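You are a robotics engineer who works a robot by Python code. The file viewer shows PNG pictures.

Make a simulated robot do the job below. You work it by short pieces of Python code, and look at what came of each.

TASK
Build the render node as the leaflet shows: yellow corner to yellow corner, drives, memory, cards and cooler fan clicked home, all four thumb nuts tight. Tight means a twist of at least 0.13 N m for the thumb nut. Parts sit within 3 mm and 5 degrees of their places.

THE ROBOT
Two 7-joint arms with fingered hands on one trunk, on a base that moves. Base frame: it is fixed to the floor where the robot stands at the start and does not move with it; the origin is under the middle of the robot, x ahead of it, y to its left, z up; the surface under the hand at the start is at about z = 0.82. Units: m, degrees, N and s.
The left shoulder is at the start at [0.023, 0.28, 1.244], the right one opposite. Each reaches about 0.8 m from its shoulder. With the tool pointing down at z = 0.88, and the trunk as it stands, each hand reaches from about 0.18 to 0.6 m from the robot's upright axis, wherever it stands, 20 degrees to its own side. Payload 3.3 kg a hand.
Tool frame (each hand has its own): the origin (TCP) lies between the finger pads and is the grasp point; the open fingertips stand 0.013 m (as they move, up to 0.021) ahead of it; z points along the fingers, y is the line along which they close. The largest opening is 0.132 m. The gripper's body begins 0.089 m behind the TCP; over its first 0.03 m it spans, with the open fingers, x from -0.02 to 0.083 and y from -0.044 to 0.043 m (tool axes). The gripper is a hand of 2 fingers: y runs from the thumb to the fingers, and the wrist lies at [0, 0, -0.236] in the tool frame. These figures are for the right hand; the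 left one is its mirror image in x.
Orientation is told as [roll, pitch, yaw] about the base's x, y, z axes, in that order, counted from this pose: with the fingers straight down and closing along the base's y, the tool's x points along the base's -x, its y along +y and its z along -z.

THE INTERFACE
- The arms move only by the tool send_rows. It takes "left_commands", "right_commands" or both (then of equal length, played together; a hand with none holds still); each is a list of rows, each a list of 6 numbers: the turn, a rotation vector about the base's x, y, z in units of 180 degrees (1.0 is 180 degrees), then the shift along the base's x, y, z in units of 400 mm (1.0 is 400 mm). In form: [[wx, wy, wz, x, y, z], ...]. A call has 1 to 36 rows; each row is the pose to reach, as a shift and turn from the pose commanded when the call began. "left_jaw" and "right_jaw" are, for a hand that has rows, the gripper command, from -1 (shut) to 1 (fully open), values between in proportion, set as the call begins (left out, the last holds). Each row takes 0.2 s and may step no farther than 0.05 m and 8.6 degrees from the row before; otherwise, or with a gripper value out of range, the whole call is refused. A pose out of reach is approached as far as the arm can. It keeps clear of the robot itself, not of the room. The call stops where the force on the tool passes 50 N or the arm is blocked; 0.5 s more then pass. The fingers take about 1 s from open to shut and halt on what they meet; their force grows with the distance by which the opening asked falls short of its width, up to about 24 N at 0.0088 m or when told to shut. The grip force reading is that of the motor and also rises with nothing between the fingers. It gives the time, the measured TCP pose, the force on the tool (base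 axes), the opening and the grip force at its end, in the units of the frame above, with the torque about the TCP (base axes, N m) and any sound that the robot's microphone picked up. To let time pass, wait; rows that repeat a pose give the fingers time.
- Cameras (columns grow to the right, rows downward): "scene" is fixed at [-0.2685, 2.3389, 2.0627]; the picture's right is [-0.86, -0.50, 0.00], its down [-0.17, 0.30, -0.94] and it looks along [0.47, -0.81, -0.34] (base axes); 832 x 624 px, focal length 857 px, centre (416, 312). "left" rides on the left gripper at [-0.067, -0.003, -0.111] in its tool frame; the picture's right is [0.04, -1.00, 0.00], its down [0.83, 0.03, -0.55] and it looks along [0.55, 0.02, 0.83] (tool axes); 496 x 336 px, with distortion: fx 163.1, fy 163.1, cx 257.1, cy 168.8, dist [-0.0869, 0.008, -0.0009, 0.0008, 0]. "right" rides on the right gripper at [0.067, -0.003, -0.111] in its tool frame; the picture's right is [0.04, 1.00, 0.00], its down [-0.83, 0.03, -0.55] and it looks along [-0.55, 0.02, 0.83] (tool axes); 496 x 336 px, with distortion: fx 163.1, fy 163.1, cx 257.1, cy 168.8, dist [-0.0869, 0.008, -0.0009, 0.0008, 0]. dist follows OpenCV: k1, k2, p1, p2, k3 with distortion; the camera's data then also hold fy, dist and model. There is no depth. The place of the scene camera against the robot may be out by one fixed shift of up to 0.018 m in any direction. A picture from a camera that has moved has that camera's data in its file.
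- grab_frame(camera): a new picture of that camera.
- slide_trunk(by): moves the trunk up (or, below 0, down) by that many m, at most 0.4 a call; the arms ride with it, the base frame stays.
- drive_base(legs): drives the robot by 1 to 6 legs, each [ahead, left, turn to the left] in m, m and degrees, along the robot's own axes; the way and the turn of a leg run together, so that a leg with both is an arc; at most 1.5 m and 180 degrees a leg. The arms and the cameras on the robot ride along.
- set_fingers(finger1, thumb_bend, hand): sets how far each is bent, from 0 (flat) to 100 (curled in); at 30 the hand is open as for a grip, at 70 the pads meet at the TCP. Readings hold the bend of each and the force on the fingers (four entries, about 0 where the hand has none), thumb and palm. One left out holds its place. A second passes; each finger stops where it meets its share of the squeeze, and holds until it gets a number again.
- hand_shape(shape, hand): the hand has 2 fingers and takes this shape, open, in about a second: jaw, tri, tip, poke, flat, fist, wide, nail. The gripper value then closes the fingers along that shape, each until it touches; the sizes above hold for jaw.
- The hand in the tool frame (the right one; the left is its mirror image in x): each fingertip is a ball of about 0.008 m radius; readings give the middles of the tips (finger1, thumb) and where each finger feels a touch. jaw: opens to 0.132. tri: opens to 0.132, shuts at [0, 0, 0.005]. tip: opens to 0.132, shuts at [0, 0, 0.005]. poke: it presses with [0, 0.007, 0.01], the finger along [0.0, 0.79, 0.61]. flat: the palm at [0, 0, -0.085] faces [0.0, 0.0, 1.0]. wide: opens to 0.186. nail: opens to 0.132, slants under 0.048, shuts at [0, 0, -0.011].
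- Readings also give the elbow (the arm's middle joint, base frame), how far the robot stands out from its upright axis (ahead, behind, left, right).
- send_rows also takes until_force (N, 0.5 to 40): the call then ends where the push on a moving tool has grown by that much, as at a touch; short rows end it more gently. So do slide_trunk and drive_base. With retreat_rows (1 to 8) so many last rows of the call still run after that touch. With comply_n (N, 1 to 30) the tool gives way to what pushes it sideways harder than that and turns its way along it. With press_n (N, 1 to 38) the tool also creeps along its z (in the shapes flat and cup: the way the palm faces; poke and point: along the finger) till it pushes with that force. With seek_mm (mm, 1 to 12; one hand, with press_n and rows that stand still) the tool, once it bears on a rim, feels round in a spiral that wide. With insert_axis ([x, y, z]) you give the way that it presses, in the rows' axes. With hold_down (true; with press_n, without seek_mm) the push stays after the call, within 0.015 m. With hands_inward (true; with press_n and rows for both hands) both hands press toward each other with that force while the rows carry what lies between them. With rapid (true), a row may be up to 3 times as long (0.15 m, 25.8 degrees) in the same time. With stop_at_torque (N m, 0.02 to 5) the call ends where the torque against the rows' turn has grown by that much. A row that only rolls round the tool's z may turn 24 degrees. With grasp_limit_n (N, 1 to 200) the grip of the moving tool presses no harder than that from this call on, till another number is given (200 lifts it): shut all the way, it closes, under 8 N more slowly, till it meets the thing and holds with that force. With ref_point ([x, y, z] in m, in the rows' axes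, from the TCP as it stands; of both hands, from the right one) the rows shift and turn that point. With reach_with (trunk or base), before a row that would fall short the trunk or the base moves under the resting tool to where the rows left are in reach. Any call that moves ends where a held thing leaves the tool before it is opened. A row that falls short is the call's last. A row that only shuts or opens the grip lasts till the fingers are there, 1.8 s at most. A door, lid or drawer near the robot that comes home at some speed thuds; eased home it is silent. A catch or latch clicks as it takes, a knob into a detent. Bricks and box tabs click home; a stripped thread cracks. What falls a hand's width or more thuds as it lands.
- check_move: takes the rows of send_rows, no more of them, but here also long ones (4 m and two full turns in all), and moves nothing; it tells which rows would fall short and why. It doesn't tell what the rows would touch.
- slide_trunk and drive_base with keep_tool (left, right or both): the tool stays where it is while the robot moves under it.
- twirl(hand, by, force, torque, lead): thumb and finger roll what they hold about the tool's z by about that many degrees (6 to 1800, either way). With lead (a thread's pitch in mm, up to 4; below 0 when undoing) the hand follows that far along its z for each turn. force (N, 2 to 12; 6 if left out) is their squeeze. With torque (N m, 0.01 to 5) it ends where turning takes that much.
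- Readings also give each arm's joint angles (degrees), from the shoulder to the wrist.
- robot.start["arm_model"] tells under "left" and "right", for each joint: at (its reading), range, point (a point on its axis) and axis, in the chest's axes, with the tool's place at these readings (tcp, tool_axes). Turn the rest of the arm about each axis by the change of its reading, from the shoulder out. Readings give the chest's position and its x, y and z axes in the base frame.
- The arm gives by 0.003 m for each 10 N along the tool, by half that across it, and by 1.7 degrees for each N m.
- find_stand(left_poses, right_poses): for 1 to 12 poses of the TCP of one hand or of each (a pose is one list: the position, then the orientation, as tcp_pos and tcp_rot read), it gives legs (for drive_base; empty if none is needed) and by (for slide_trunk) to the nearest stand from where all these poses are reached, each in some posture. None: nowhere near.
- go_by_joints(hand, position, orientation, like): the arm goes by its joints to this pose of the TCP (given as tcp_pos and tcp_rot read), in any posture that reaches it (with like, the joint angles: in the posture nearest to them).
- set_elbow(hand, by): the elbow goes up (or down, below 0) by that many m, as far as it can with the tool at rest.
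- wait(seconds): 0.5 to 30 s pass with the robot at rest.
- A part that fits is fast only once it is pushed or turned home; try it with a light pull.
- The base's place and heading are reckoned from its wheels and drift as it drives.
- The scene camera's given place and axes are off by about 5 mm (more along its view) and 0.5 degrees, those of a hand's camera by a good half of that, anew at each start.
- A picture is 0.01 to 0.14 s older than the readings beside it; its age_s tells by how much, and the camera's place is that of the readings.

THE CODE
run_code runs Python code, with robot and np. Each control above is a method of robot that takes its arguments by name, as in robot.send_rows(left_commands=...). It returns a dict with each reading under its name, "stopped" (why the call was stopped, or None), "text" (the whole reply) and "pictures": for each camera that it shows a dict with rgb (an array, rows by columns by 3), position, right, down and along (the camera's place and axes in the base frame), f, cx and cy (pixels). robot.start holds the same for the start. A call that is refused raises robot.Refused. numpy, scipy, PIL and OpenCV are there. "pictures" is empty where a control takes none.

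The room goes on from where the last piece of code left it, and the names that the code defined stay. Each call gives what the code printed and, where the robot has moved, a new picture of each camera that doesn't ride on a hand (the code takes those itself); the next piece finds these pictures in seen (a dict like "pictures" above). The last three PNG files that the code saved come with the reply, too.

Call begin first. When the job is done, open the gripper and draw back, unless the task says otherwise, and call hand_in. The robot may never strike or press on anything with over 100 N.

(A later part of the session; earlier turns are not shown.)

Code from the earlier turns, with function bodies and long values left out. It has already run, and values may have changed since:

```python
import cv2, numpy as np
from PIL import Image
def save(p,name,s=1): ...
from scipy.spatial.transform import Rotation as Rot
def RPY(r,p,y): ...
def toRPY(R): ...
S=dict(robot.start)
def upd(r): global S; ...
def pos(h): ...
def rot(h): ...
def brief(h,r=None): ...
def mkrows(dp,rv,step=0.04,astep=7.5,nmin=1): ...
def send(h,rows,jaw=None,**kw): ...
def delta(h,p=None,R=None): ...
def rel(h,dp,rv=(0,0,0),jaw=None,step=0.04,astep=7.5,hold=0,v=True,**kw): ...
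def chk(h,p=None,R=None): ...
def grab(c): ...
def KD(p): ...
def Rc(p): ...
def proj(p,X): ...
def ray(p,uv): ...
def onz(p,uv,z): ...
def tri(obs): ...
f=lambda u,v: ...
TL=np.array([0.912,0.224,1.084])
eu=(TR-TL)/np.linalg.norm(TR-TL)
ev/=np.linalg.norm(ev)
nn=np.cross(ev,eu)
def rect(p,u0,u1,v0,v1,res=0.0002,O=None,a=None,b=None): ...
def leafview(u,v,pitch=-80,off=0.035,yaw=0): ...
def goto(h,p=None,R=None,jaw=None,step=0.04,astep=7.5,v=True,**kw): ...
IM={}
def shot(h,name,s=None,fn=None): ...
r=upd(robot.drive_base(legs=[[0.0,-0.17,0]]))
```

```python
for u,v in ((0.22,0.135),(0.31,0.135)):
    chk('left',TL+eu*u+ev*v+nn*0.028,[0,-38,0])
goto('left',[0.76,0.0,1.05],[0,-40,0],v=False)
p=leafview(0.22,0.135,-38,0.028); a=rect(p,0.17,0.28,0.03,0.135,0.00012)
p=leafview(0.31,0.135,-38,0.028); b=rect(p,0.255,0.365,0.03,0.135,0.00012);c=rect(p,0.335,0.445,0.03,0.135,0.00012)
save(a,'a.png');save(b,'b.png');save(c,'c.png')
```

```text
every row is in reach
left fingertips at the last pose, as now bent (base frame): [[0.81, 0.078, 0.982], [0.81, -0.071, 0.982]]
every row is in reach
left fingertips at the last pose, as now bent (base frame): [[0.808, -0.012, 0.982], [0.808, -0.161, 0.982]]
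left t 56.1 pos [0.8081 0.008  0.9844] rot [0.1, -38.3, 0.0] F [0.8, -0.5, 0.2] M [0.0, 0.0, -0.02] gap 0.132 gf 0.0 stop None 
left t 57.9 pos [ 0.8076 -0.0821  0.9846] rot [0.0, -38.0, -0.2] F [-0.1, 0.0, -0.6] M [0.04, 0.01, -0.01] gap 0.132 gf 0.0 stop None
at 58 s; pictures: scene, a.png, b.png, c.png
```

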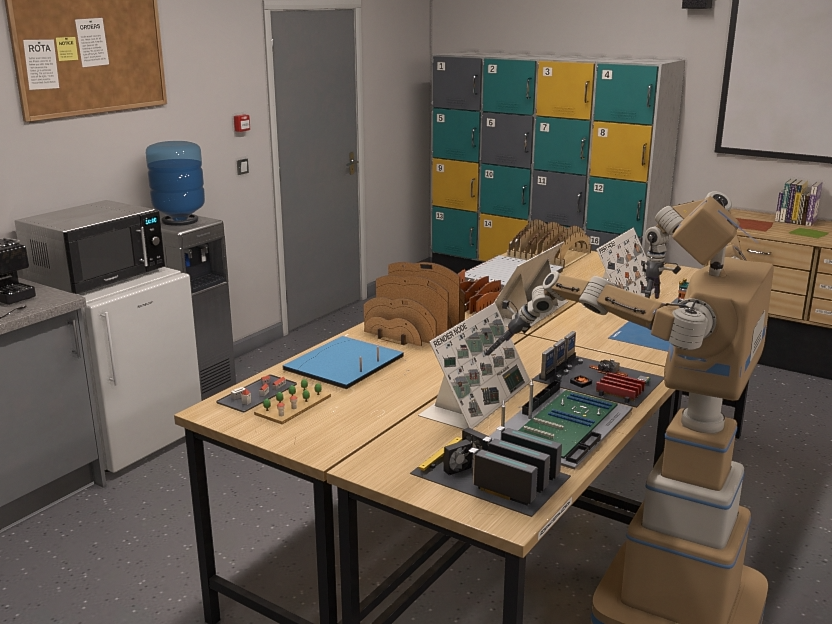

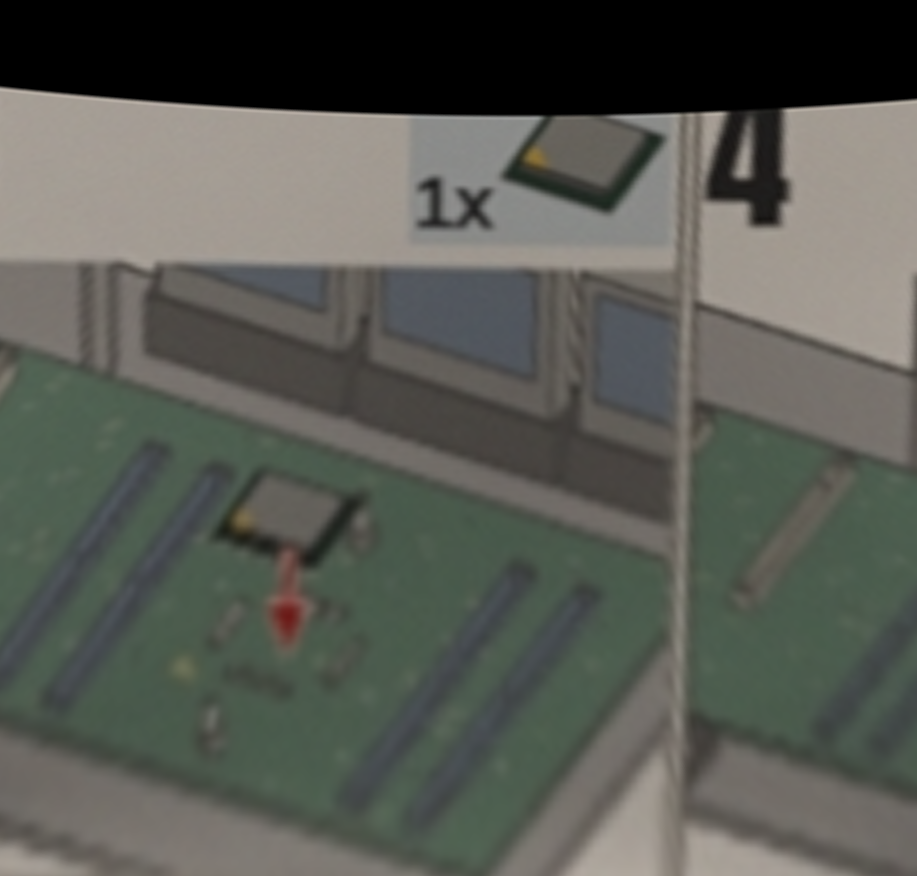

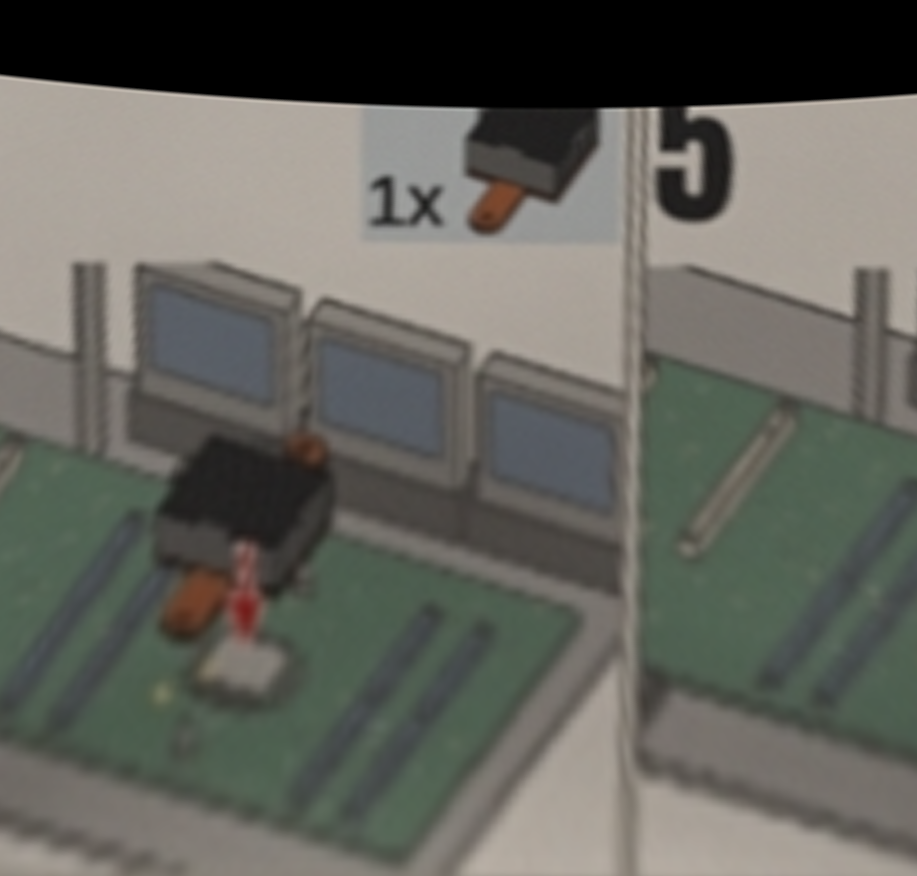

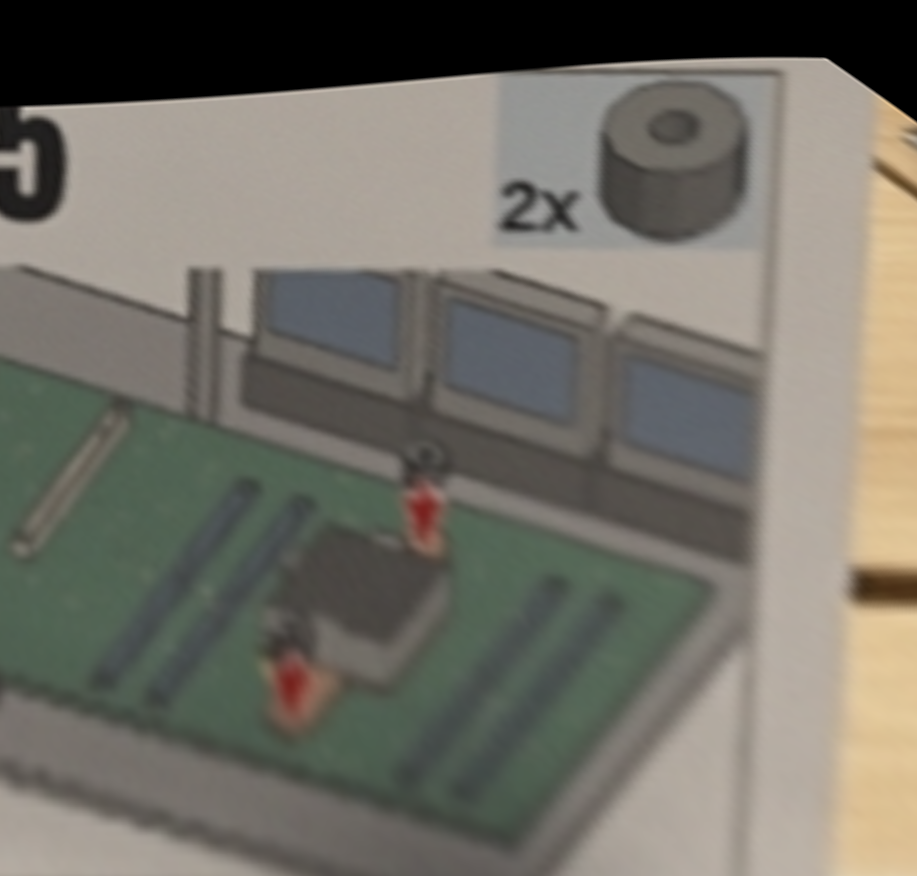

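```python
goto('left',[0.78,0.0,1.02],[0,-32,0],v=False)
goto('left',[0.77,0.09,1.0],[0,-32,0],v=False)
p=leafview(0.13,0.205,-30,0.025); a=rect(p,0.08,0.19,0.12,0.225,0.0001); b=rect(p,0.0,0.11,0.12,0.225,0.0001); c=rect(p,0.16,0.28,0.12,0.225,0.0001)
save(a,'a.png');save(b,'b.png');save(c,'c.png')
goto('left',[0.76,0.09,1.02],[0,-32,0],v=False);
```

```text
left t 61.7 pos [0.7753 0.0975 0.9262] rot [-0.3, -30.0, 0.1] F [0.6, -0.7, -0.5] M [0.01, -0.03, 0.0] gap 0.132 gf 0.1 stop None
at 63 s; pictures: scene, a.png, b.png, c.png
```

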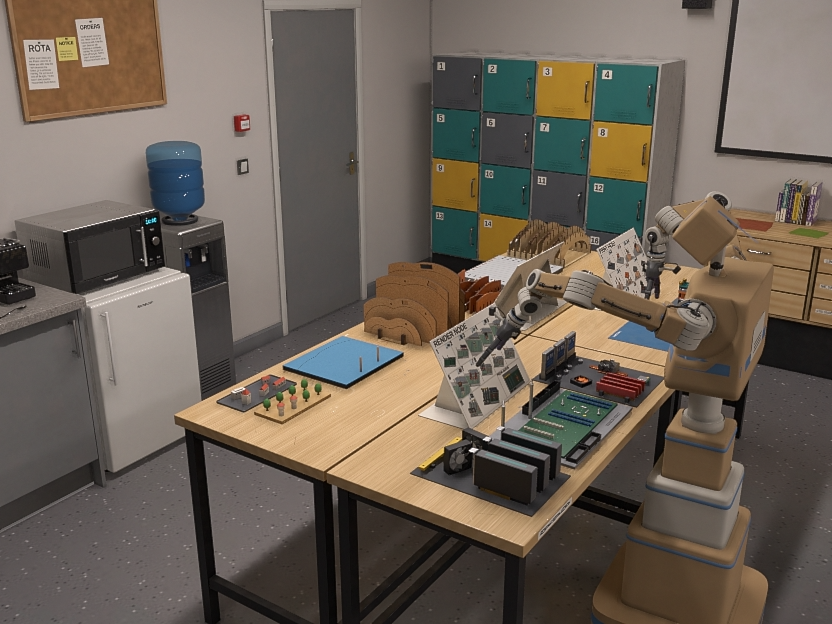

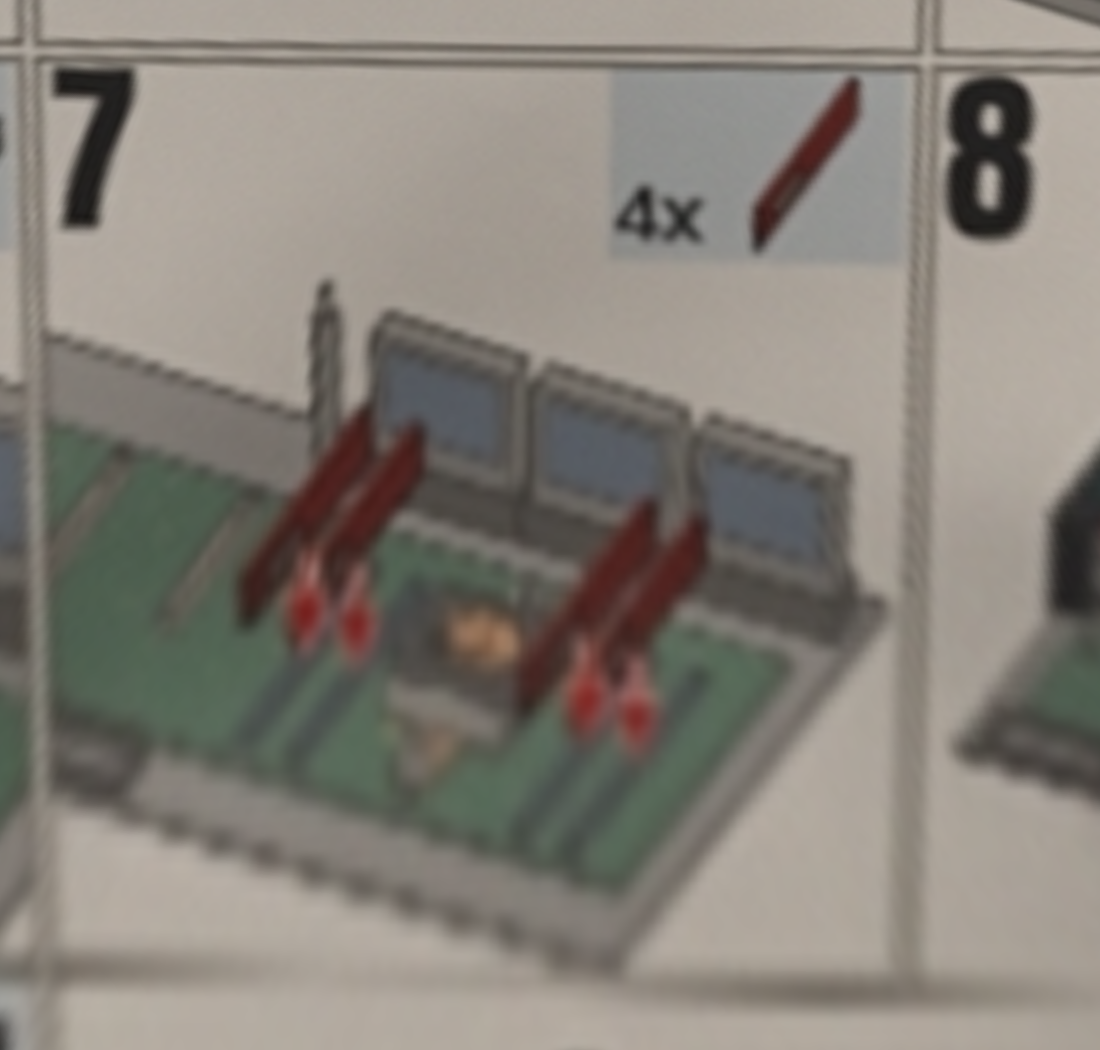

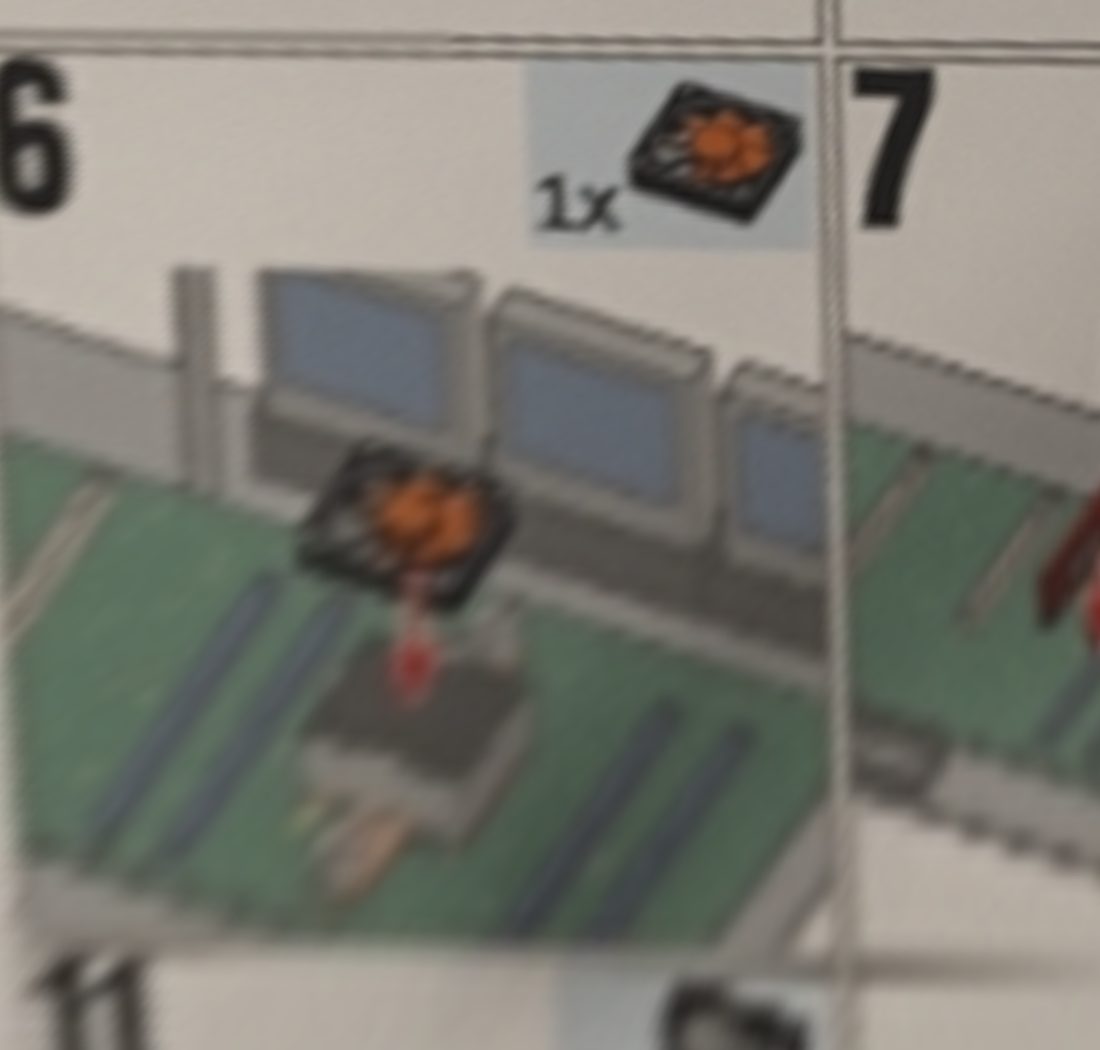

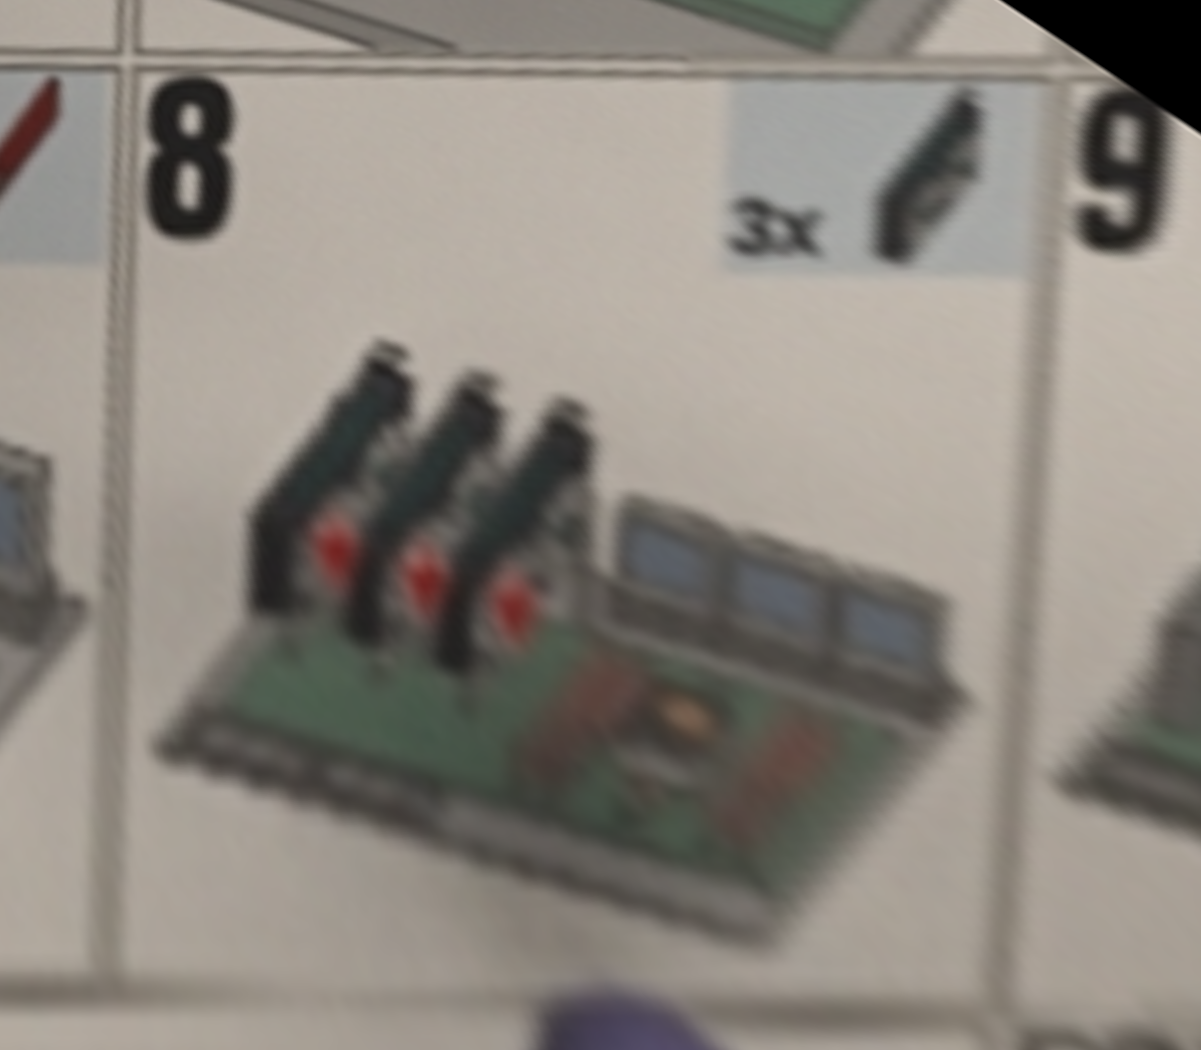

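```python
goto('left',[0.60,-0.06,1.02],[0,-20,0],v=False)
goto('left',[0.58,-0.06,0.91],[0,-20,0]); shot('left','t4',3)
goto('left',[0.47,-0.06,0.88],[0,-15,0]); shot('left','t5',3)
goto('left',[0.47,-0.12,0.95],[0,-15,0],v=False)
chk('left',[0.5,-0.2,0.95],[0,-15,0])
chk('left',[0.5,-0.2,0.92],[-25,-15,0])
```

```text
left t 66.6 pos [ 0.5775 -0.0557  0.912 ] rot [-0.1, -20.3, -0.2] F [0.0, 0.2, 0.3] M [0.01, -0.01, 0.0] gap 0.132 gf 0.1 stop None 
left t 67.7 pos [ 0.4686 -0.0616  0.8785] rot [-0.1, -14.8, 0.2] F [-0.1, 1.3, 0.3] M [0.0, 0.05, -0.02] gap 0.132 gf 0.1 stop None 
left hand would fall short: row 1 (row 1: the arm would meet the robot's body; short by 0.027 m and 0.0 degrees; the last pose is in reach with the trunk moved by -0.2 m; with reach_with the robot looks for a place from which the rows are in reach)
left fingertips at the last pose, as now bent (base frame): [[0.502, -0.126, 0.945], [0.502, -0.275, 0.946]]
every row is in reach
left fingertips at the last pose, as now bent (base frame): [[0.51, -0.135, 0.885], [0.493, -0.27, 0.947]]
at 69 s; pictures: scene, t4.png, t5.png
```

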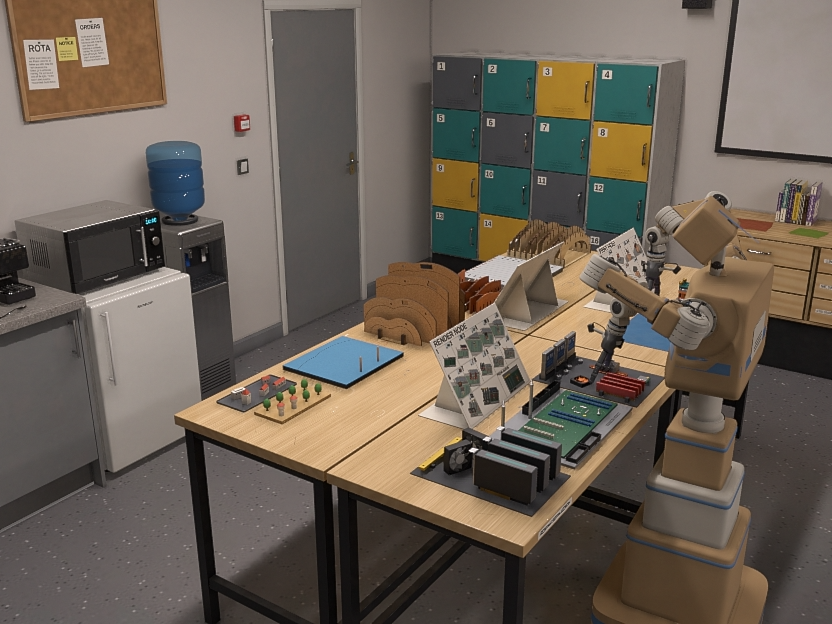

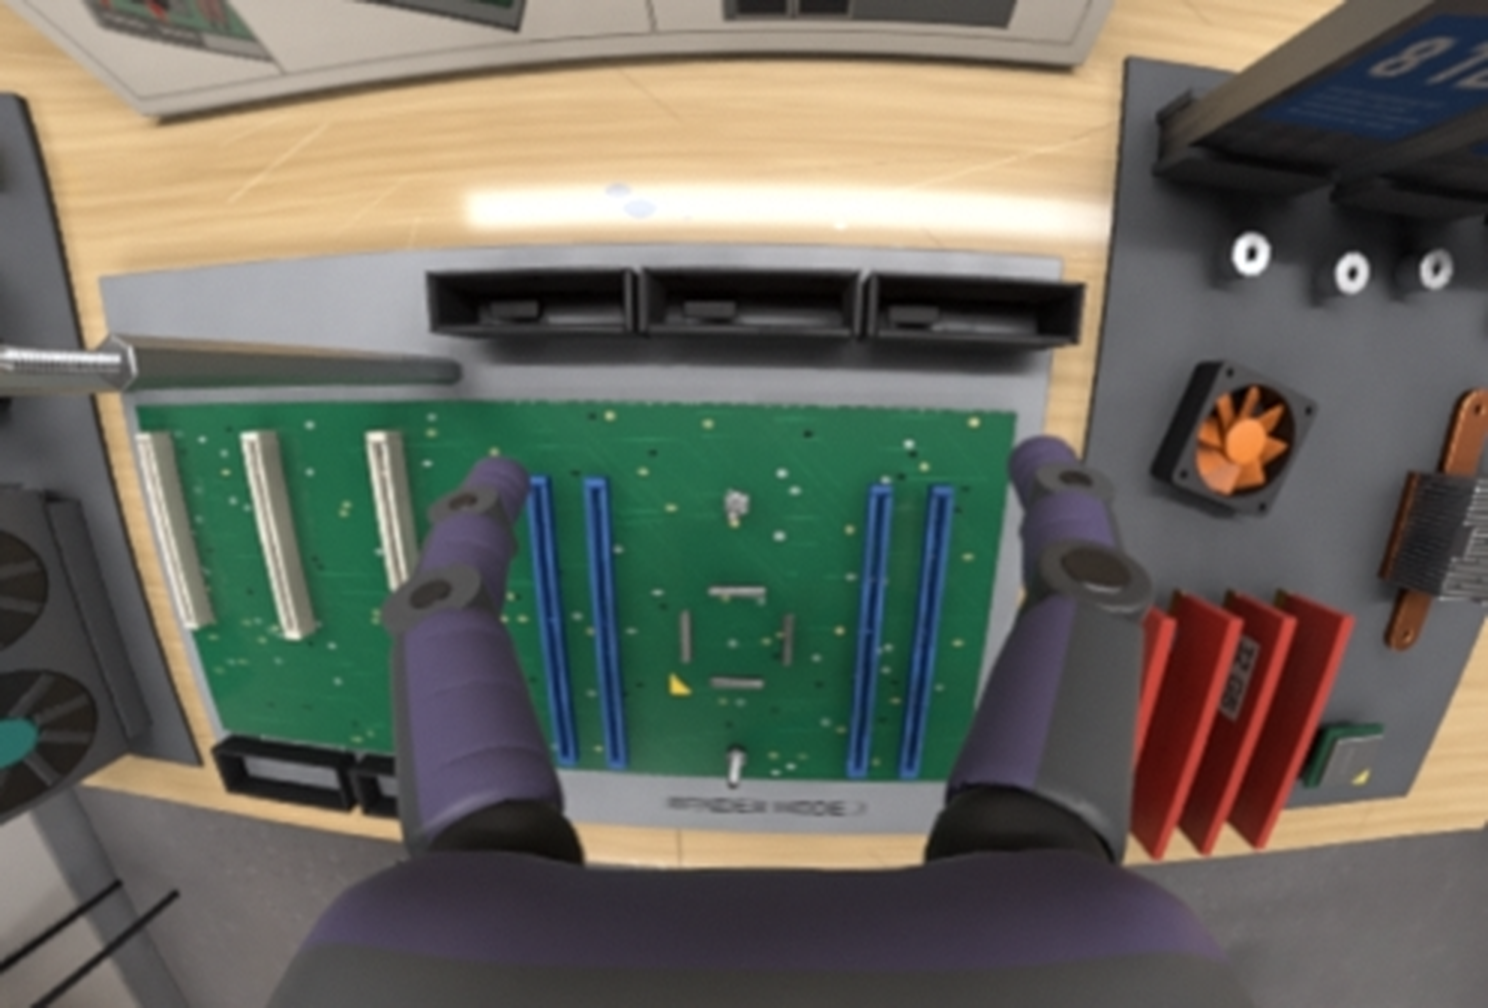

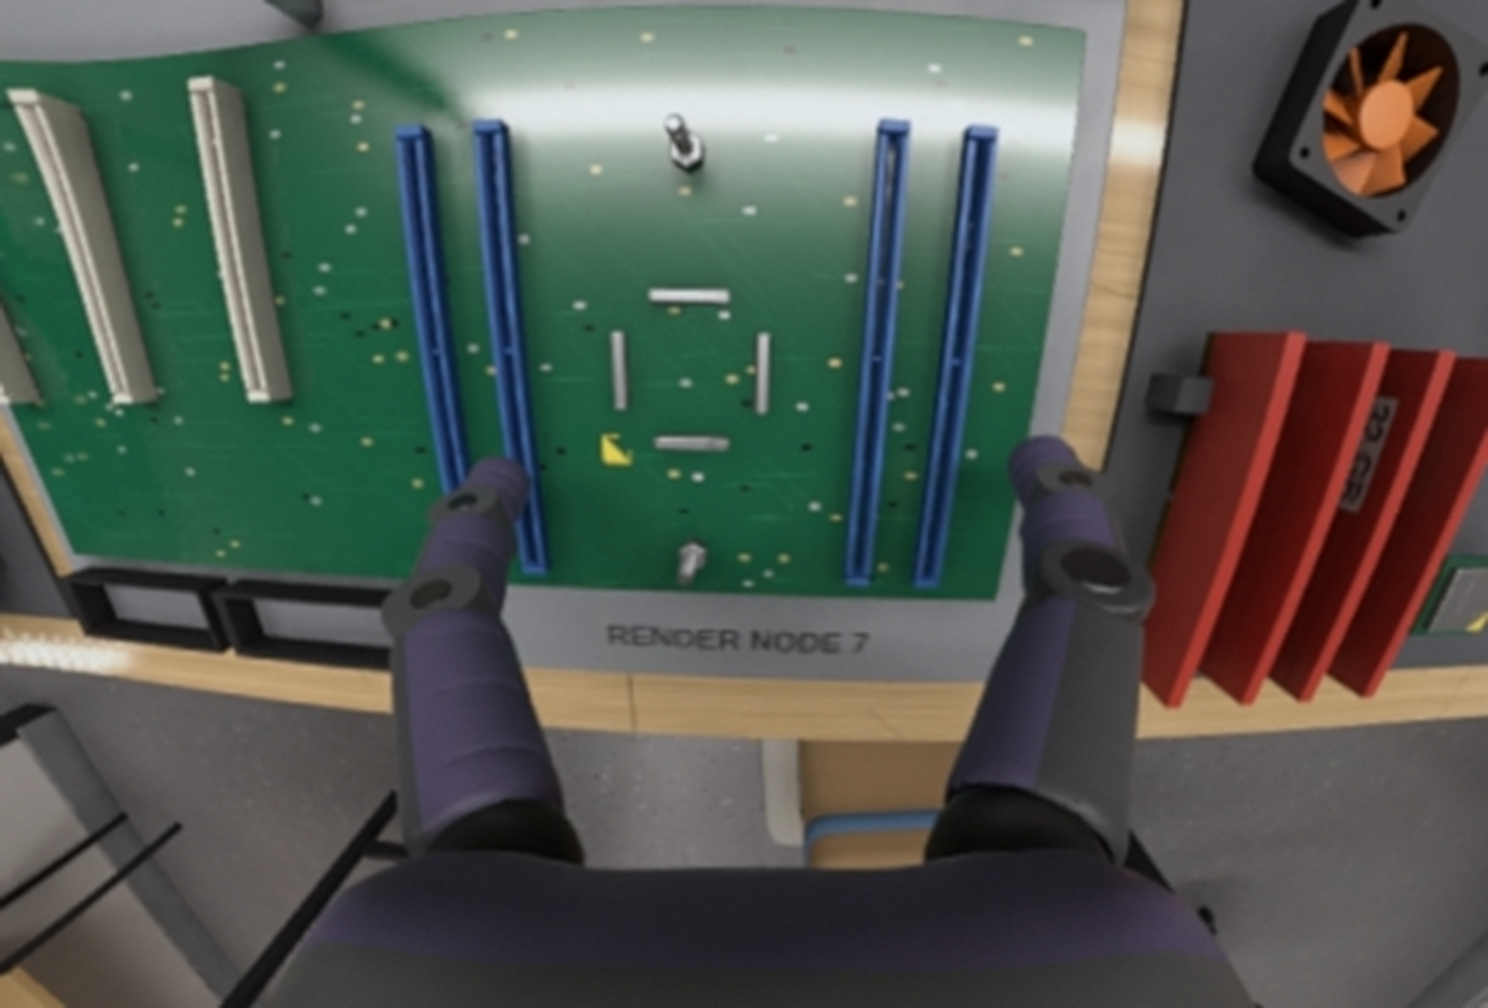

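```python
views=[([0.48,-0.06,0.93],[0,-15,-45]),([0.48,-0.06,0.90],[0,-10,-85]),([0.50,-0.02,0.98],[0,-25,-70]),([0.47,-0.03,0.90],[15,-10,-20]),
([0.47,0.0,0.90],[0,-10,30]),([0.46,0.05,0.92],[0,-15,60]),([0.47,0.12,0.90],[0,-15,20]),([0.47,0.15,0.97],[0,-25,0]),([0.46,0.02,0.97],[-15,-5,0]),([0.50,-0.04,0.89],[0,-35,0])]
for i,(p_,r_) in enumerate(views):
    dp,rv=delta('left',p_,r_)
    c=robot.check_move(left_commands=[[float(x) for x in r] for r in mkrows(dp,rv,0.1,20)])
    if 'every row' not in c['text']: print(i,c['text']); continue
    goto('left',p_,r_); upd(robot.wait(seconds=0.5)); shot('left','cl%d'%i); print(S['left_joint angles'],S['robot x, y, heading'])
ims=[IM[k]['rgb'] for k in IM if k.startswith('cl')]
def mosaic(ims,n=3):
    ims=list(ims)
    while len(ims)%n: ims.append(np.zeros_like(ims[0]))
    return np.vstack([np.hstack(ims[i:i+n]) for i in range(0,len(ims),n)])
save(mosaic(ims),'a.png')
```

```text
left t 70.5 pos [ 0.4826 -0.0592  0.9317] rot [-0.2, -15.2, -45.3] F [0.5, -0.4, 0.3] M [0.0, 0.02, 0.01] gap 0.132 gf 0.1 stop None 
[110.1, 16.8, -115.6, 123.6, -55.6, -8.3, -121.9] [0.1403, -0.1686, 0.1]
left t 72.8 pos [ 0.4779 -0.0606  0.8976] rot [-0.2, -10.2, -84.8] F [-0.1, 0.7, -0.4] M [0.0, 0.02, 0.04] gap 0.132 gf 0.1 stop None 
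[107.7, 14.8, -121.6, 112.8, -49.0, 3.3, -169.8] [0.1403, -0.1686, 0.1]
left t 74.4 pos [ 0.5011 -0.0233  0.9783] rot [0.3, -25.2, -70.3] F [0.3, -0.8, -0.3] M [0.01, 0.0, 0.0] gap 0.132 gf 0.1 stop None 
[115.5, 38.8, -117.4, 125.8, -45.6, 1.9, -164.2] [0.1403, -0.1686, 0.1]
left t 77.0 pos [ 0.47   -0.0263  0.9021] rot [14.7, -10.0, -19.8] F [0.5, -0.2, 0.2] M [-0.02, 0.0, 0.0] gap 0.132 gf 0.0 stop None 
[108.8, -3.8, -120.5, 118.1, -70.1, -6.0, -80.6] [0.1403, -0.1686, 0.1]
left t 79.3 pos [0.4726 0.     0.8998] rot [0.1, -9.9, 30.3] F [-0.2, 0.1, -0.2] M [-0.01, 0.01, 0.01] gap 0.132 gf 0.0 stop None 
[106.5, 10.1, -118.3, 120.3, -68.0, -5.8, -43.3] [0.1403, -0.1686, 0.1]
left t 81.1 pos [0.4593 0.0511 0.9207] rot [0.2, -15.0, 60.1] F [0.1, -0.6, 0.2] M [-0.02, 0.02, -0.01] gap 0.132 gf 0.1 stop None 
[112.0, 11.3, -120.9, 125.4, -71.7, -0.3, -11.3] [0.1403, -0.1686, 0.1]
left t 83.4 pos [0.4706 0.1209 0.8977] rot [-0.2, -15.2, 19.9] F [0.4, -0.1, 0.2] M [0.02, 0.0, -0.02] gap 0.132 gf 0.1 stop None 
[108.9, 35.4, -127.3, 134.5, -66.5, -21.5, -66.4] [0.1403, -0.1686, 0.1]
7 left hand would fall short: row 2 (row 2: joint 3, 4 at its end (1 is at the shoulder); short by 0.028 m and 8.0 degrees; the last pose is in reach with the trunk moved by 0.05 m; with reach_with the robot looks for a place from which the rows are in reach)
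left fingertips at the last pose, as now bent (base frame): [[0.471, 0.223, 0.967], [0.471, 0.074, 0.967]]
left t 85.7 pos [0.4594 0.0189 0.9695] rot [-15.2, -4.9, -0.1] F [0.0, 0.3, 1.4] M [0.01, -0.02, 0.0] gap 0.132 gf 0.1 stop None 
[114.9, 41.0, -113.9, 132.1, -56.9, 3.4, -90.8] [0.1403, -0.1686, 0.1]
left t 87.8 pos [ 0.498  -0.0391  0.8919] rot [0.0, -34.7, 0.3] F [1.1, 0.5, -0.8] M [0.01, 0.05, -0.03] gap 0.132 gf 0.1 stop None 
[105.6, -10.1, -127.9, 128.9, -75.8, -36.7, -38.9] [0.1403, -0.1686, 0.1]
at 88 s; pictures: scene, a.png
```

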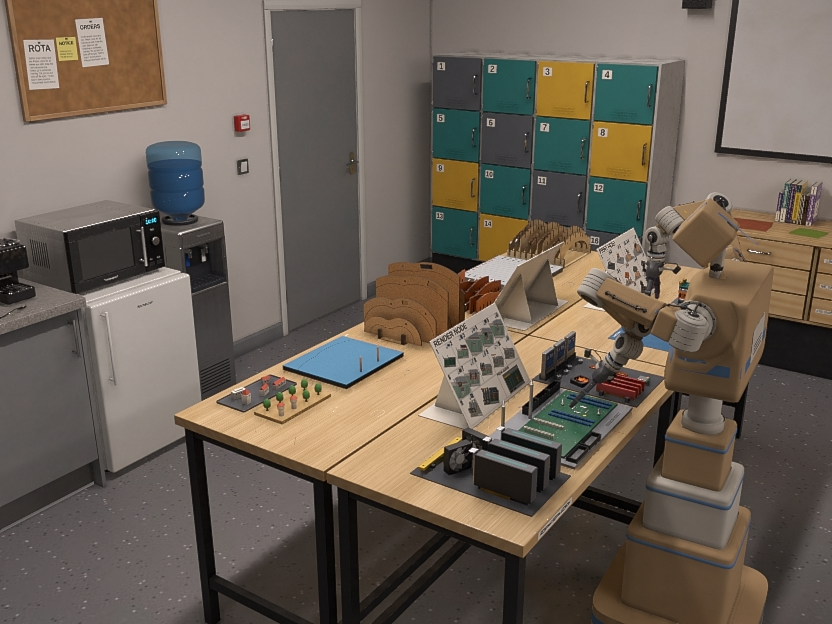

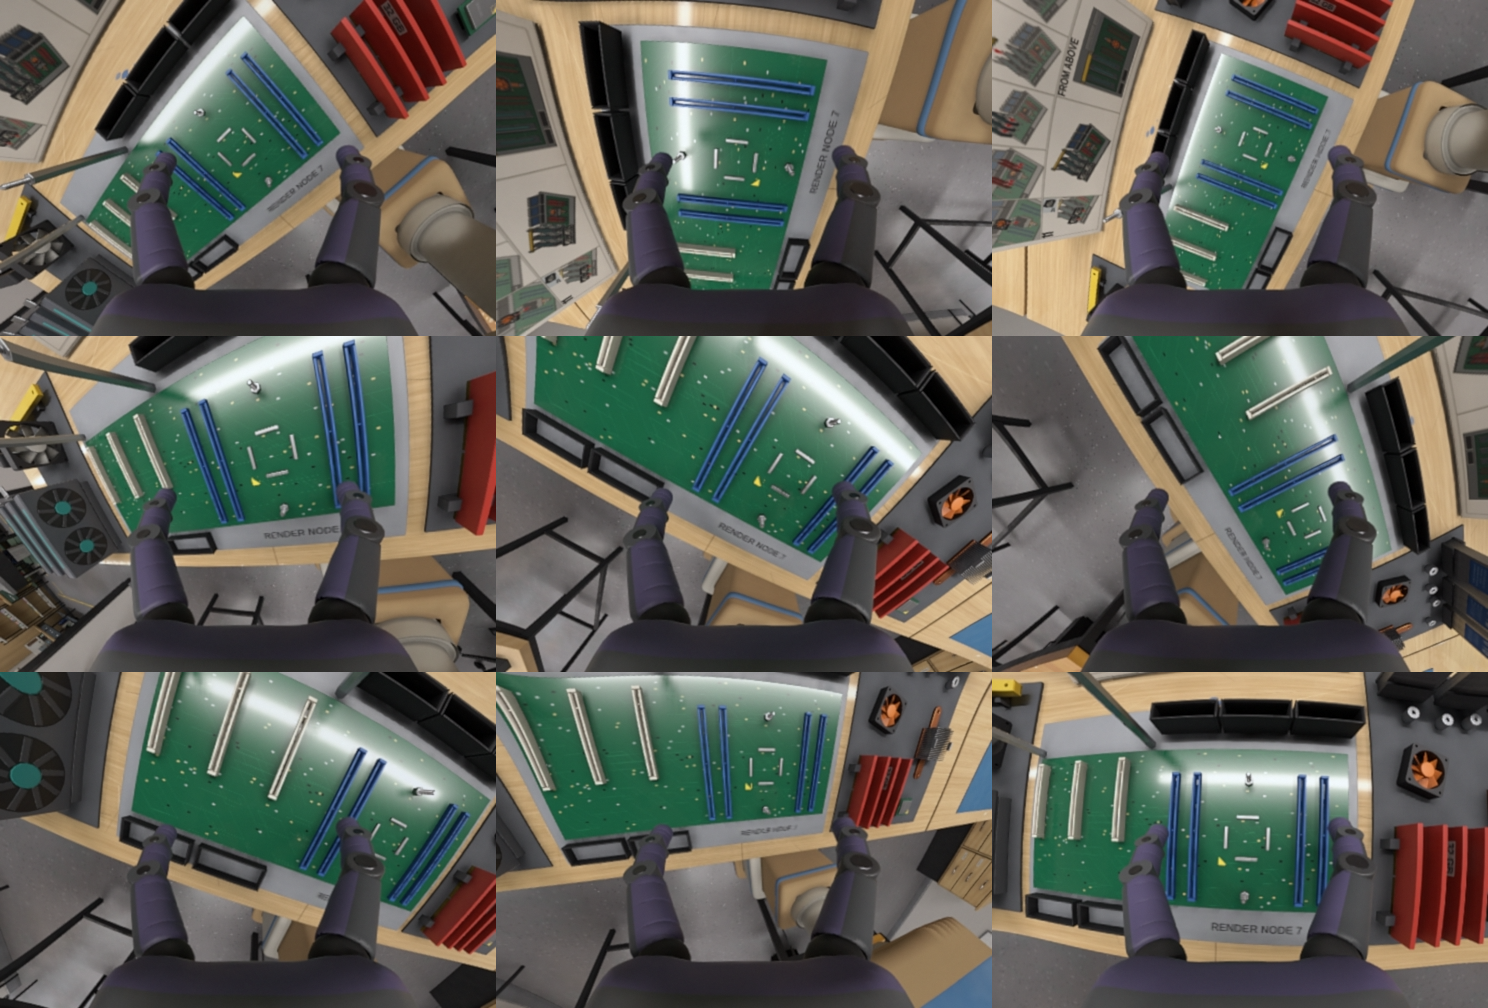

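```python
from scipy import ndimage as ndi
from scipy.optimize import least_squares
from scipy.spatial import cKDTree
def dots(p,thr=14):
    im=p['rgb'].astype(float); r=im[...,0]
    g1=ndi.gaussian_filter(r,0.8); bg=ndi.median_filter(r,9); d=g1-bg
    med=np.dstack([ndi.median_filter(im[...,c],9) for c in range(3)])
    green=(med[...,1]>med[...,0]*1.25+5)&(med[...,1]>med[...,2]*1.08)
    green=ndi.binary_erosion(green,iterations=2)
    mx=(d==ndi.maximum_filter(d,5))&(d>thr)&green
    out=[]
    for y,x in zip(*np.nonzero(mx)):
        if y<5 or x<5 or y>330 or x>490: continue
        w=d[y-4:y+5,x-4:x+5].copy()
        ring=np.r_[w[0],w[-1],w[:,0],w[:,-1]]
        if ring.max()>0.35*d[y,x]: continue
        w=np.clip(w-0.3*d[y,x],0,None); yy,xx=np.mgrid[-4:5,-4:5]
        out.append([x+(w*xx).sum()/w.sum(),y+(w*yy).sum()/w.sum()])
    return np.array(out).reshape(-1,2)
def yel(p):
    im=p['rgb'].astype(float)
    m=(im[...,0]>130)&(im[...,1]>120)&(im[...,2]<0.55*im[...,1])&(im[...,1]>0.8*im[...,0])
    l,n=ndi.label(m); e=proj(p,[0.47,-0.035,0.83])[0]
    cs=[np.array(ndi.center_of_mass(l==i))[::-1] for i in range(1,n+1) if (l==i).sum()>8]
    return min(cs,key=lambda c:np.linalg.norm(c-e))
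keys=[k for k in IM if k.startswith('cl') and k!='cl6']+['t4','t5']
print(tri([(IM[k],yel(IM[k])) for k in keys]))
for k in keys+['cl6']: IM[k]['dots']=dots(IM[k]); print(k,len(IM[k]['dots']), np.round(IM[k]['R'].T@(IM[k]['position']-IM[k]['tcp']),4), np.round((Rc(IM[k])@IM[k]['R']).ravel(),4))
```

```text
(array([ 0.4705, -0.0069,  0.8406]), [array([0.51, 1.17]), array([0.56, 1.66]), array([0.11, 1.21]), array([1.47, 0.5 ]), array([ 0.5 , -0.57]), array([ 1.18, -1.28]), array([ 0.19, -0.08]), array([ 0.91, -1.09]), array([ 0.78, -0.14]), array([ 1. , -0.1])])
cl0 26 [-0.065  -0.0047 -0.1101] [ 0.0425 -0.9991 -0.001   0.833   0.036  -0.5522  0.5516  0.0227  0.8338]
cl1 24 [-0.0665 -0.0037 -0.1101] [ 0.0446 -0.999  -0.0011  0.8322  0.0377 -0.5531  0.5526  0.0238  0.8331]
cl2 23 [-0.0651 -0.0035 -0.1126] [ 0.0396 -0.9993  0.0017  0.8348  0.0321 -0.5495  0.5492  0.0231  0.8355]
cl3 35 [-0.0665 -0.0015 -0.1096] [ 0.0413 -0.9991 -0.0006  0.8321  0.0347 -0.5536  0.553   0.0224  0.8329]
cl4 41 [-0.0653 -0.0028 -0.1095] [ 0.041  -0.9992  0.0007  0.8331  0.0339 -0.5521  0.5516  0.0231  0.8339]
cl5 23 [-0.0657 -0.0019 -0.1109] [ 0.0391 -0.9993 -0.0016  0.8322  0.0336 -0.5535  0.5531  0.0203  0.8328]
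cl8 44 [-0.0655 -0.0021 -0.1118] [ 0.0394 -0.9992  0.      0.833   0.0328 -0.5522  0.5518  0.0218  0.8337]
cl9 37 [-0.0662 -0.0021 -0.1128] [ 0.0414 -0.9992 -0.0002  0.8316  0.0346 -0.5544  0.5539  0.0228  0.8322]
t4 35 [-0.0676 -0.0026 -0.1122] [ 0.0415 -0.9992 -0.0029  0.8317  0.0361 -0.5539  0.5537  0.0205  0.8325]
t5 45 [-0.0664 -0.0015 -0.1107] [ 0.0404 -0.9992  0.0001  0.8316  0.0336 -0.5544  0.5539  0.0224  0.8323]
cl6 36 [-0.0645 -0.0008 -0.1111] [ 0.0401 -0.9992 -0.0006  0.8317  0.0338 -0.5541  0.5538  0.0217  0.8324]
at 88 s; pictures: none, as the robot has not moved
```

```python
ZB=0.8406
keys=[k for k in IM if k.startswith('cl')]+['t4','t5']
def withpose(p,C,R):
    q=dict(p); q['position']=np.array(C); q['right'],q['down'],q['along']=R; return q
def orth(R):
    u,s,vt=np.linalg.svd(R); return u@vt
def pert(p,x):
    R=orth(Rc(p)); R2=Rot.from_rotvec(x[3:6]).as_matrix().T@R
    return withpose(p,p['position']+R.T@x[:3],R2)
# incremental: map from t5
def shiftmatch(P,M,rng=0.008,tol=0.0012):
    D=(M[None,:,:2]-P[:,None,:2]).reshape(-1,2); D=D[np.linalg.norm(D,axis=1)<rng]
    if len(D)==0: return np.zeros(2),0
    t=cKDTree(D); c=np.array([len(x) for x in t.query_ball_point(D,tol)]); i=c.argmax()
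    return D[t.query_ball_point(D[i],tol)].mean(0),c[i]
def pnp(p,M,uv,sp=0.004,sr=0.008,rng=0.008,v=False):
    P=onz(p,uv,M[0,2]).reshape(-1,3); sh,c=shiftmatch(P,M,rng)
    q=withpose(p,p['position']+np.r_[sh,0],Rc(p)); q0=q; x=np.zeros(6)
    for tol in (2.0,1.5,1.2,0.9):
        pr=proj(q,M); d,i=cKDTree(pr).query(uv); ok=d<tol
        res=lambda x: np.r_[((proj(pert(q0,x),M[i[ok]])-uv[ok])/0.2).ravel(),x[:3]/sp,x[3:]/sr]
        x=least_squares(res,x,loss='soft_l1',x_scale=0.001).x; q=pert(q0,x)
    e=proj(q,M[i[ok]])-uv[ok]
    if v: print('pnp n',ok.sum(),'/',len(uv),'rms',np.round(np.sqrt((e**2).mean()),3),'dC mm',np.round((q['position']-p['position'])*1000,2),'drot',np.round(np.degrees(x[3:]),2))
    return q,i,ok
M=onz(IM['t5'],IM['t5']['dots'],ZB); Q={}
order=['t5','cl9','t4','cl3','cl4','cl8','cl0','cl1','cl2','cl5','cl6']
obs=[]
for k in order:
    q,i,ok=pnp(IM[k],M,IM[k]['dots'],v=True); Q[k]=q
    P=onz(q,IM[k]['dots'],ZB); d,_=cKDTree(M).query(P)
    for j in range(len(P)):
        if ok[j]: obs.append((k,i[j],IM[k]['dots'][j]))
        elif d[j]>0.003: M=np.vstack([M,P[j]]); obs.append((k,len(M)-1,IM[k]['dots'][j]))
cnt=np.bincount([o[1] for o in obs]); print(len(M),(cnt>=2).sum())
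good=np.nonzero(cnt>=2)[0]; idx={g:i for i,g in enumerate(good)}; M=M[good]; obs=[(k,idx[i],uv) for k,i,uv in obs if i in idx]
OB={k:(np.array([o[1] for o in obs if o[0]==k]),np.array([o[2] for o in obs if o[0]==k])) for k in order}
def ba_res(x):
    m=x[:6]; z=x[6]; n=len(order); e=x[7:7+6*n].reshape(n,6); P=np.c_[x[7+6*n:].reshape(-1,2),np.full(len(M),z)]
    out=[m[:3]/0.003,m[3:]/0.006]
    for j,k in enumerate(order):
        q=pert(pert(IM[k],m),e[j]); out+=[((proj(q,P[OB[k][0]])-OB[k][1])/0.2).ravel(),e[j,:3]/0.0007,e[j,3:]/0.002]
    return np.concatenate(out)
x0=np.r_[np.zeros(6),ZB,np.zeros(6*len(order)),M[:,:2].ravel()]
sol=least_squares(ba_res,x0,loss='soft_l1',x_scale=0.001); x=sol.x
print('mount',x[:3]*1000,np.degrees(x[3:6]),'z',x[6],'cost',sol.cost,len(obs))
cov=np.linalg.inv(sol.jac.T@sol.jac); print('sd',np.sqrt(np.diag(cov))[:7]*1000)
e=x[7:7+6*len(order)].reshape(-1,6); print(np.c_[e[:,:3]*1000,np.degrees(e[:,3:])].round(2))
MB=np.c_[x[7+6*len(order):].reshape(-1,2),np.full(len(M),x[6])]; mountL=x[:6].copy()
for j,k in enumerate(order):
    Q[k]=pert(pert(IM[k],mountL),e[j]); print(k,np.sqrt(((proj(Q[k],MB[OB[k][0]])-OB[k][1])**2).mean()).round(3),(IM[k]['R'].T@(Q[k]['position']-IM[k]['tcp'])*1000).round(2))
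```

```text
pnp n 45 / 45 rms 0.0 dC mm [ 0.   -0.01 -0.  ] drot [-0. -0. -0.]
pnp n 28 / 37 rms 0.109 dC mm [ 1.59  0.73 -1.3 ] drot [-0.1   0.04 -0.16]
pnp n 24 / 35 rms 0.114 dC mm [ 1.01  0.95 -1.06] drot [-0.21  0.05 -0.22]
pnp n 35 / 35 rms 0.108 dC mm [-1.04  0.15 -0.5 ] drot [-0.04  0.05 -0.06]
pnp n 29 / 41 rms 0.077 dC mm [1.17 1.45 0.4 ] drot [-0.11 -0.02  0.  ]
pnp n 41 / 44 rms 0.149 dC mm [ 0.98  1.23 -0.25] drot [-0.26  0.14 -0.  ]
pnp n 25 / 26 rms 0.148 dC mm [-0.73  1.72  0.84] drot [-0.09  0.12 -0.12]
pnp n 23 / 24 rms 0.168 dC mm [-0.01  4.12  0.78] drot [ 0.18  0.23 -0.08]
pnp n 21 / 23 rms 0.098 dC mm [0.74 4.66 0.4 ] drot [ 0.17  0.34 -0.  ]
pnp n 22 / 23 rms 0.072 dC mm [ 2.36  2.32 -0.55] drot [-0.1   0.05  0.09]
pnp n 36 / 36 rms 0.139 dC mm [ 1.96  0.12 -1.22] drot [-0.21 -0.09 -0.06]
85 70
mount [2.6496 0.9277 1.0163] [ 0.0244 -0.165  -0.1394] z 0.8408513118436628 cost 56.08895518552314 354
sd [0.5263 0.7198 1.5323 1.1177 1.3744 2.8778 1.7075]
[[ 0.42  0.32  0.13  0.11 -0.01  0.05]
 [-0.06 -0.83  0.91  0.03 -0.01 -0.05]
 [-0.09  0.17  0.61 -0.01 -0.02 -0.05]
 [ 1.25  0.34 -0.04 -0.02  0.01 -0.06]
 [-0.95  0.2  -0.65  0.   -0.01  0.07]
 [ 0.07 -0.15  0.6  -0.01  0.02  0.05]
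 [ 0.38  0.01 -0.45 -0.08 -0.01 -0.09]
 [-0.54  0.25 -0.08 -0.02  0.09 -0.1 ]
 [-0.32  0.23 -0.24 -0.03 -0.    0.02]
 [-0.36 -0.57 -0.38  0.04 -0.03  0.1 ]
 [ 0.68 -0.24 -0.01 -0.01 -0.05  0.04]]
t5 0.072 [ -64.59   -4.52 -110.45]
cl9 0.07 [ -64.95   -4.6  -111.25]
t4 0.11 [ -65.72   -5.09 -111.46]
cl3 0.07 [ -64.7    -5.38 -109.53]
cl4 0.053 [ -64.13   -4.43 -109.84]
cl8 0.068 [ -63.81   -4.74 -110.85]
cl0 0.083 [ -63.73   -7.64 -110.16]
cl1 0.147 [ -64.94   -5.74 -110.  ]
cl2 0.082 [ -63.57   -5.73 -112.58]
cl5 0.058 [ -64.99   -4.15 -110.56]
cl6 0.056 [ -63.24   -4.1  -110.62]
at 88 s; pictures: none, as the robot has not moved
```

```python
from PIL import ImageDraw
def plane_img(q,O,a,b,u0,u1,v0,v1,res):
    us=u0+(np.arange(int(round(abs(u1-u0)/res)))+0.5)*res*np.sign(u1-u0); vs=v0+(np.arange(int(round(abs(v1-v0)/res)))+0.5)*res*np.sign(v1-v0)
    U,V=np.meshgrid(us,vs); X=(np.array(O,float)+U[...,None]*np.array(a,float)+V[...,None]*np.array(b,float)).reshape(-1,3)
    uv=proj(q,X); c=(X-q['position'])@Rc(q).T
    bad=(c[:,2]<0.01)|(np.hypot(c[:,0],c[:,1])>2.6*c[:,2]); uv[bad]=-10
    uv=uv.reshape(len(vs),len(us),2).astype(np.float32)
    return cv2.remap(q['rgb'],uv[...,0],uv[...,1],cv2.INTER_LANCZOS4)
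def gridify(im,u0,u1,v0,v1,g,gam=1.0,lines=True):
    im=(255*(im/255.)**gam).astype(np.uint8)
    I=Image.fromarray(im).convert('RGBA'); ov=Image.new('RGBA',I.size,(0,0,0,0)); d=ImageDraw.Draw(ov); W,H=I.size
    for u in np.arange(np.ceil(min(u0,u1)/g-1e-9),np.floor(max(u0,u1)/g+1e-9)+1)*g:
        x=(u-u0)/(u1-u0)*W; d.line([(x,0),(x,H if lines else 12)],fill=(255,255,0,70 if lines else 255)); d.text((x+2,2),'%d'%round(u*1000),fill=(255,0,255,255),font_size=14)
    for v in np.arange(np.ceil(min(v0,v1)/g-1e-9),np.floor(max(v0,v1)/g+1e-9)+1)*g:
        y=(v-v0)/(v1-v0)*H; d.line([(0,y),(W if lines else 12,y)],fill=(255,255,0,70 if lines else 255)); d.text((2,y+1),'%d'%round(v*1000),fill=(255,0,255,255),font_size=14)
    return np.array(Image.alpha_composite(I,ov).convert('RGB'))
def ortho(q,x0,x1,y0,y1,z,res=0.0002,g=0.01,gam=1.0,lines=True):
    # picture: up=+x, left=+y
    im=plane_img(q,[0,0,z],[0,1,0],[1,0,0],y1,y0,x1,x0,res)
    return gridify(im,y1,y0,x1,x0,g,gam,lines)
save(ortho(Q['t5'],0.40,0.60,-0.14,0.08,MB[0,2],0.00018),'a.png')
save(ortho(Q['cl9'],0.35,0.68,-0.18,0.30,MB[0,2],0.00035,0.02),'b.png')
```

```text
at 88 s; pictures: a.png, b.png
```

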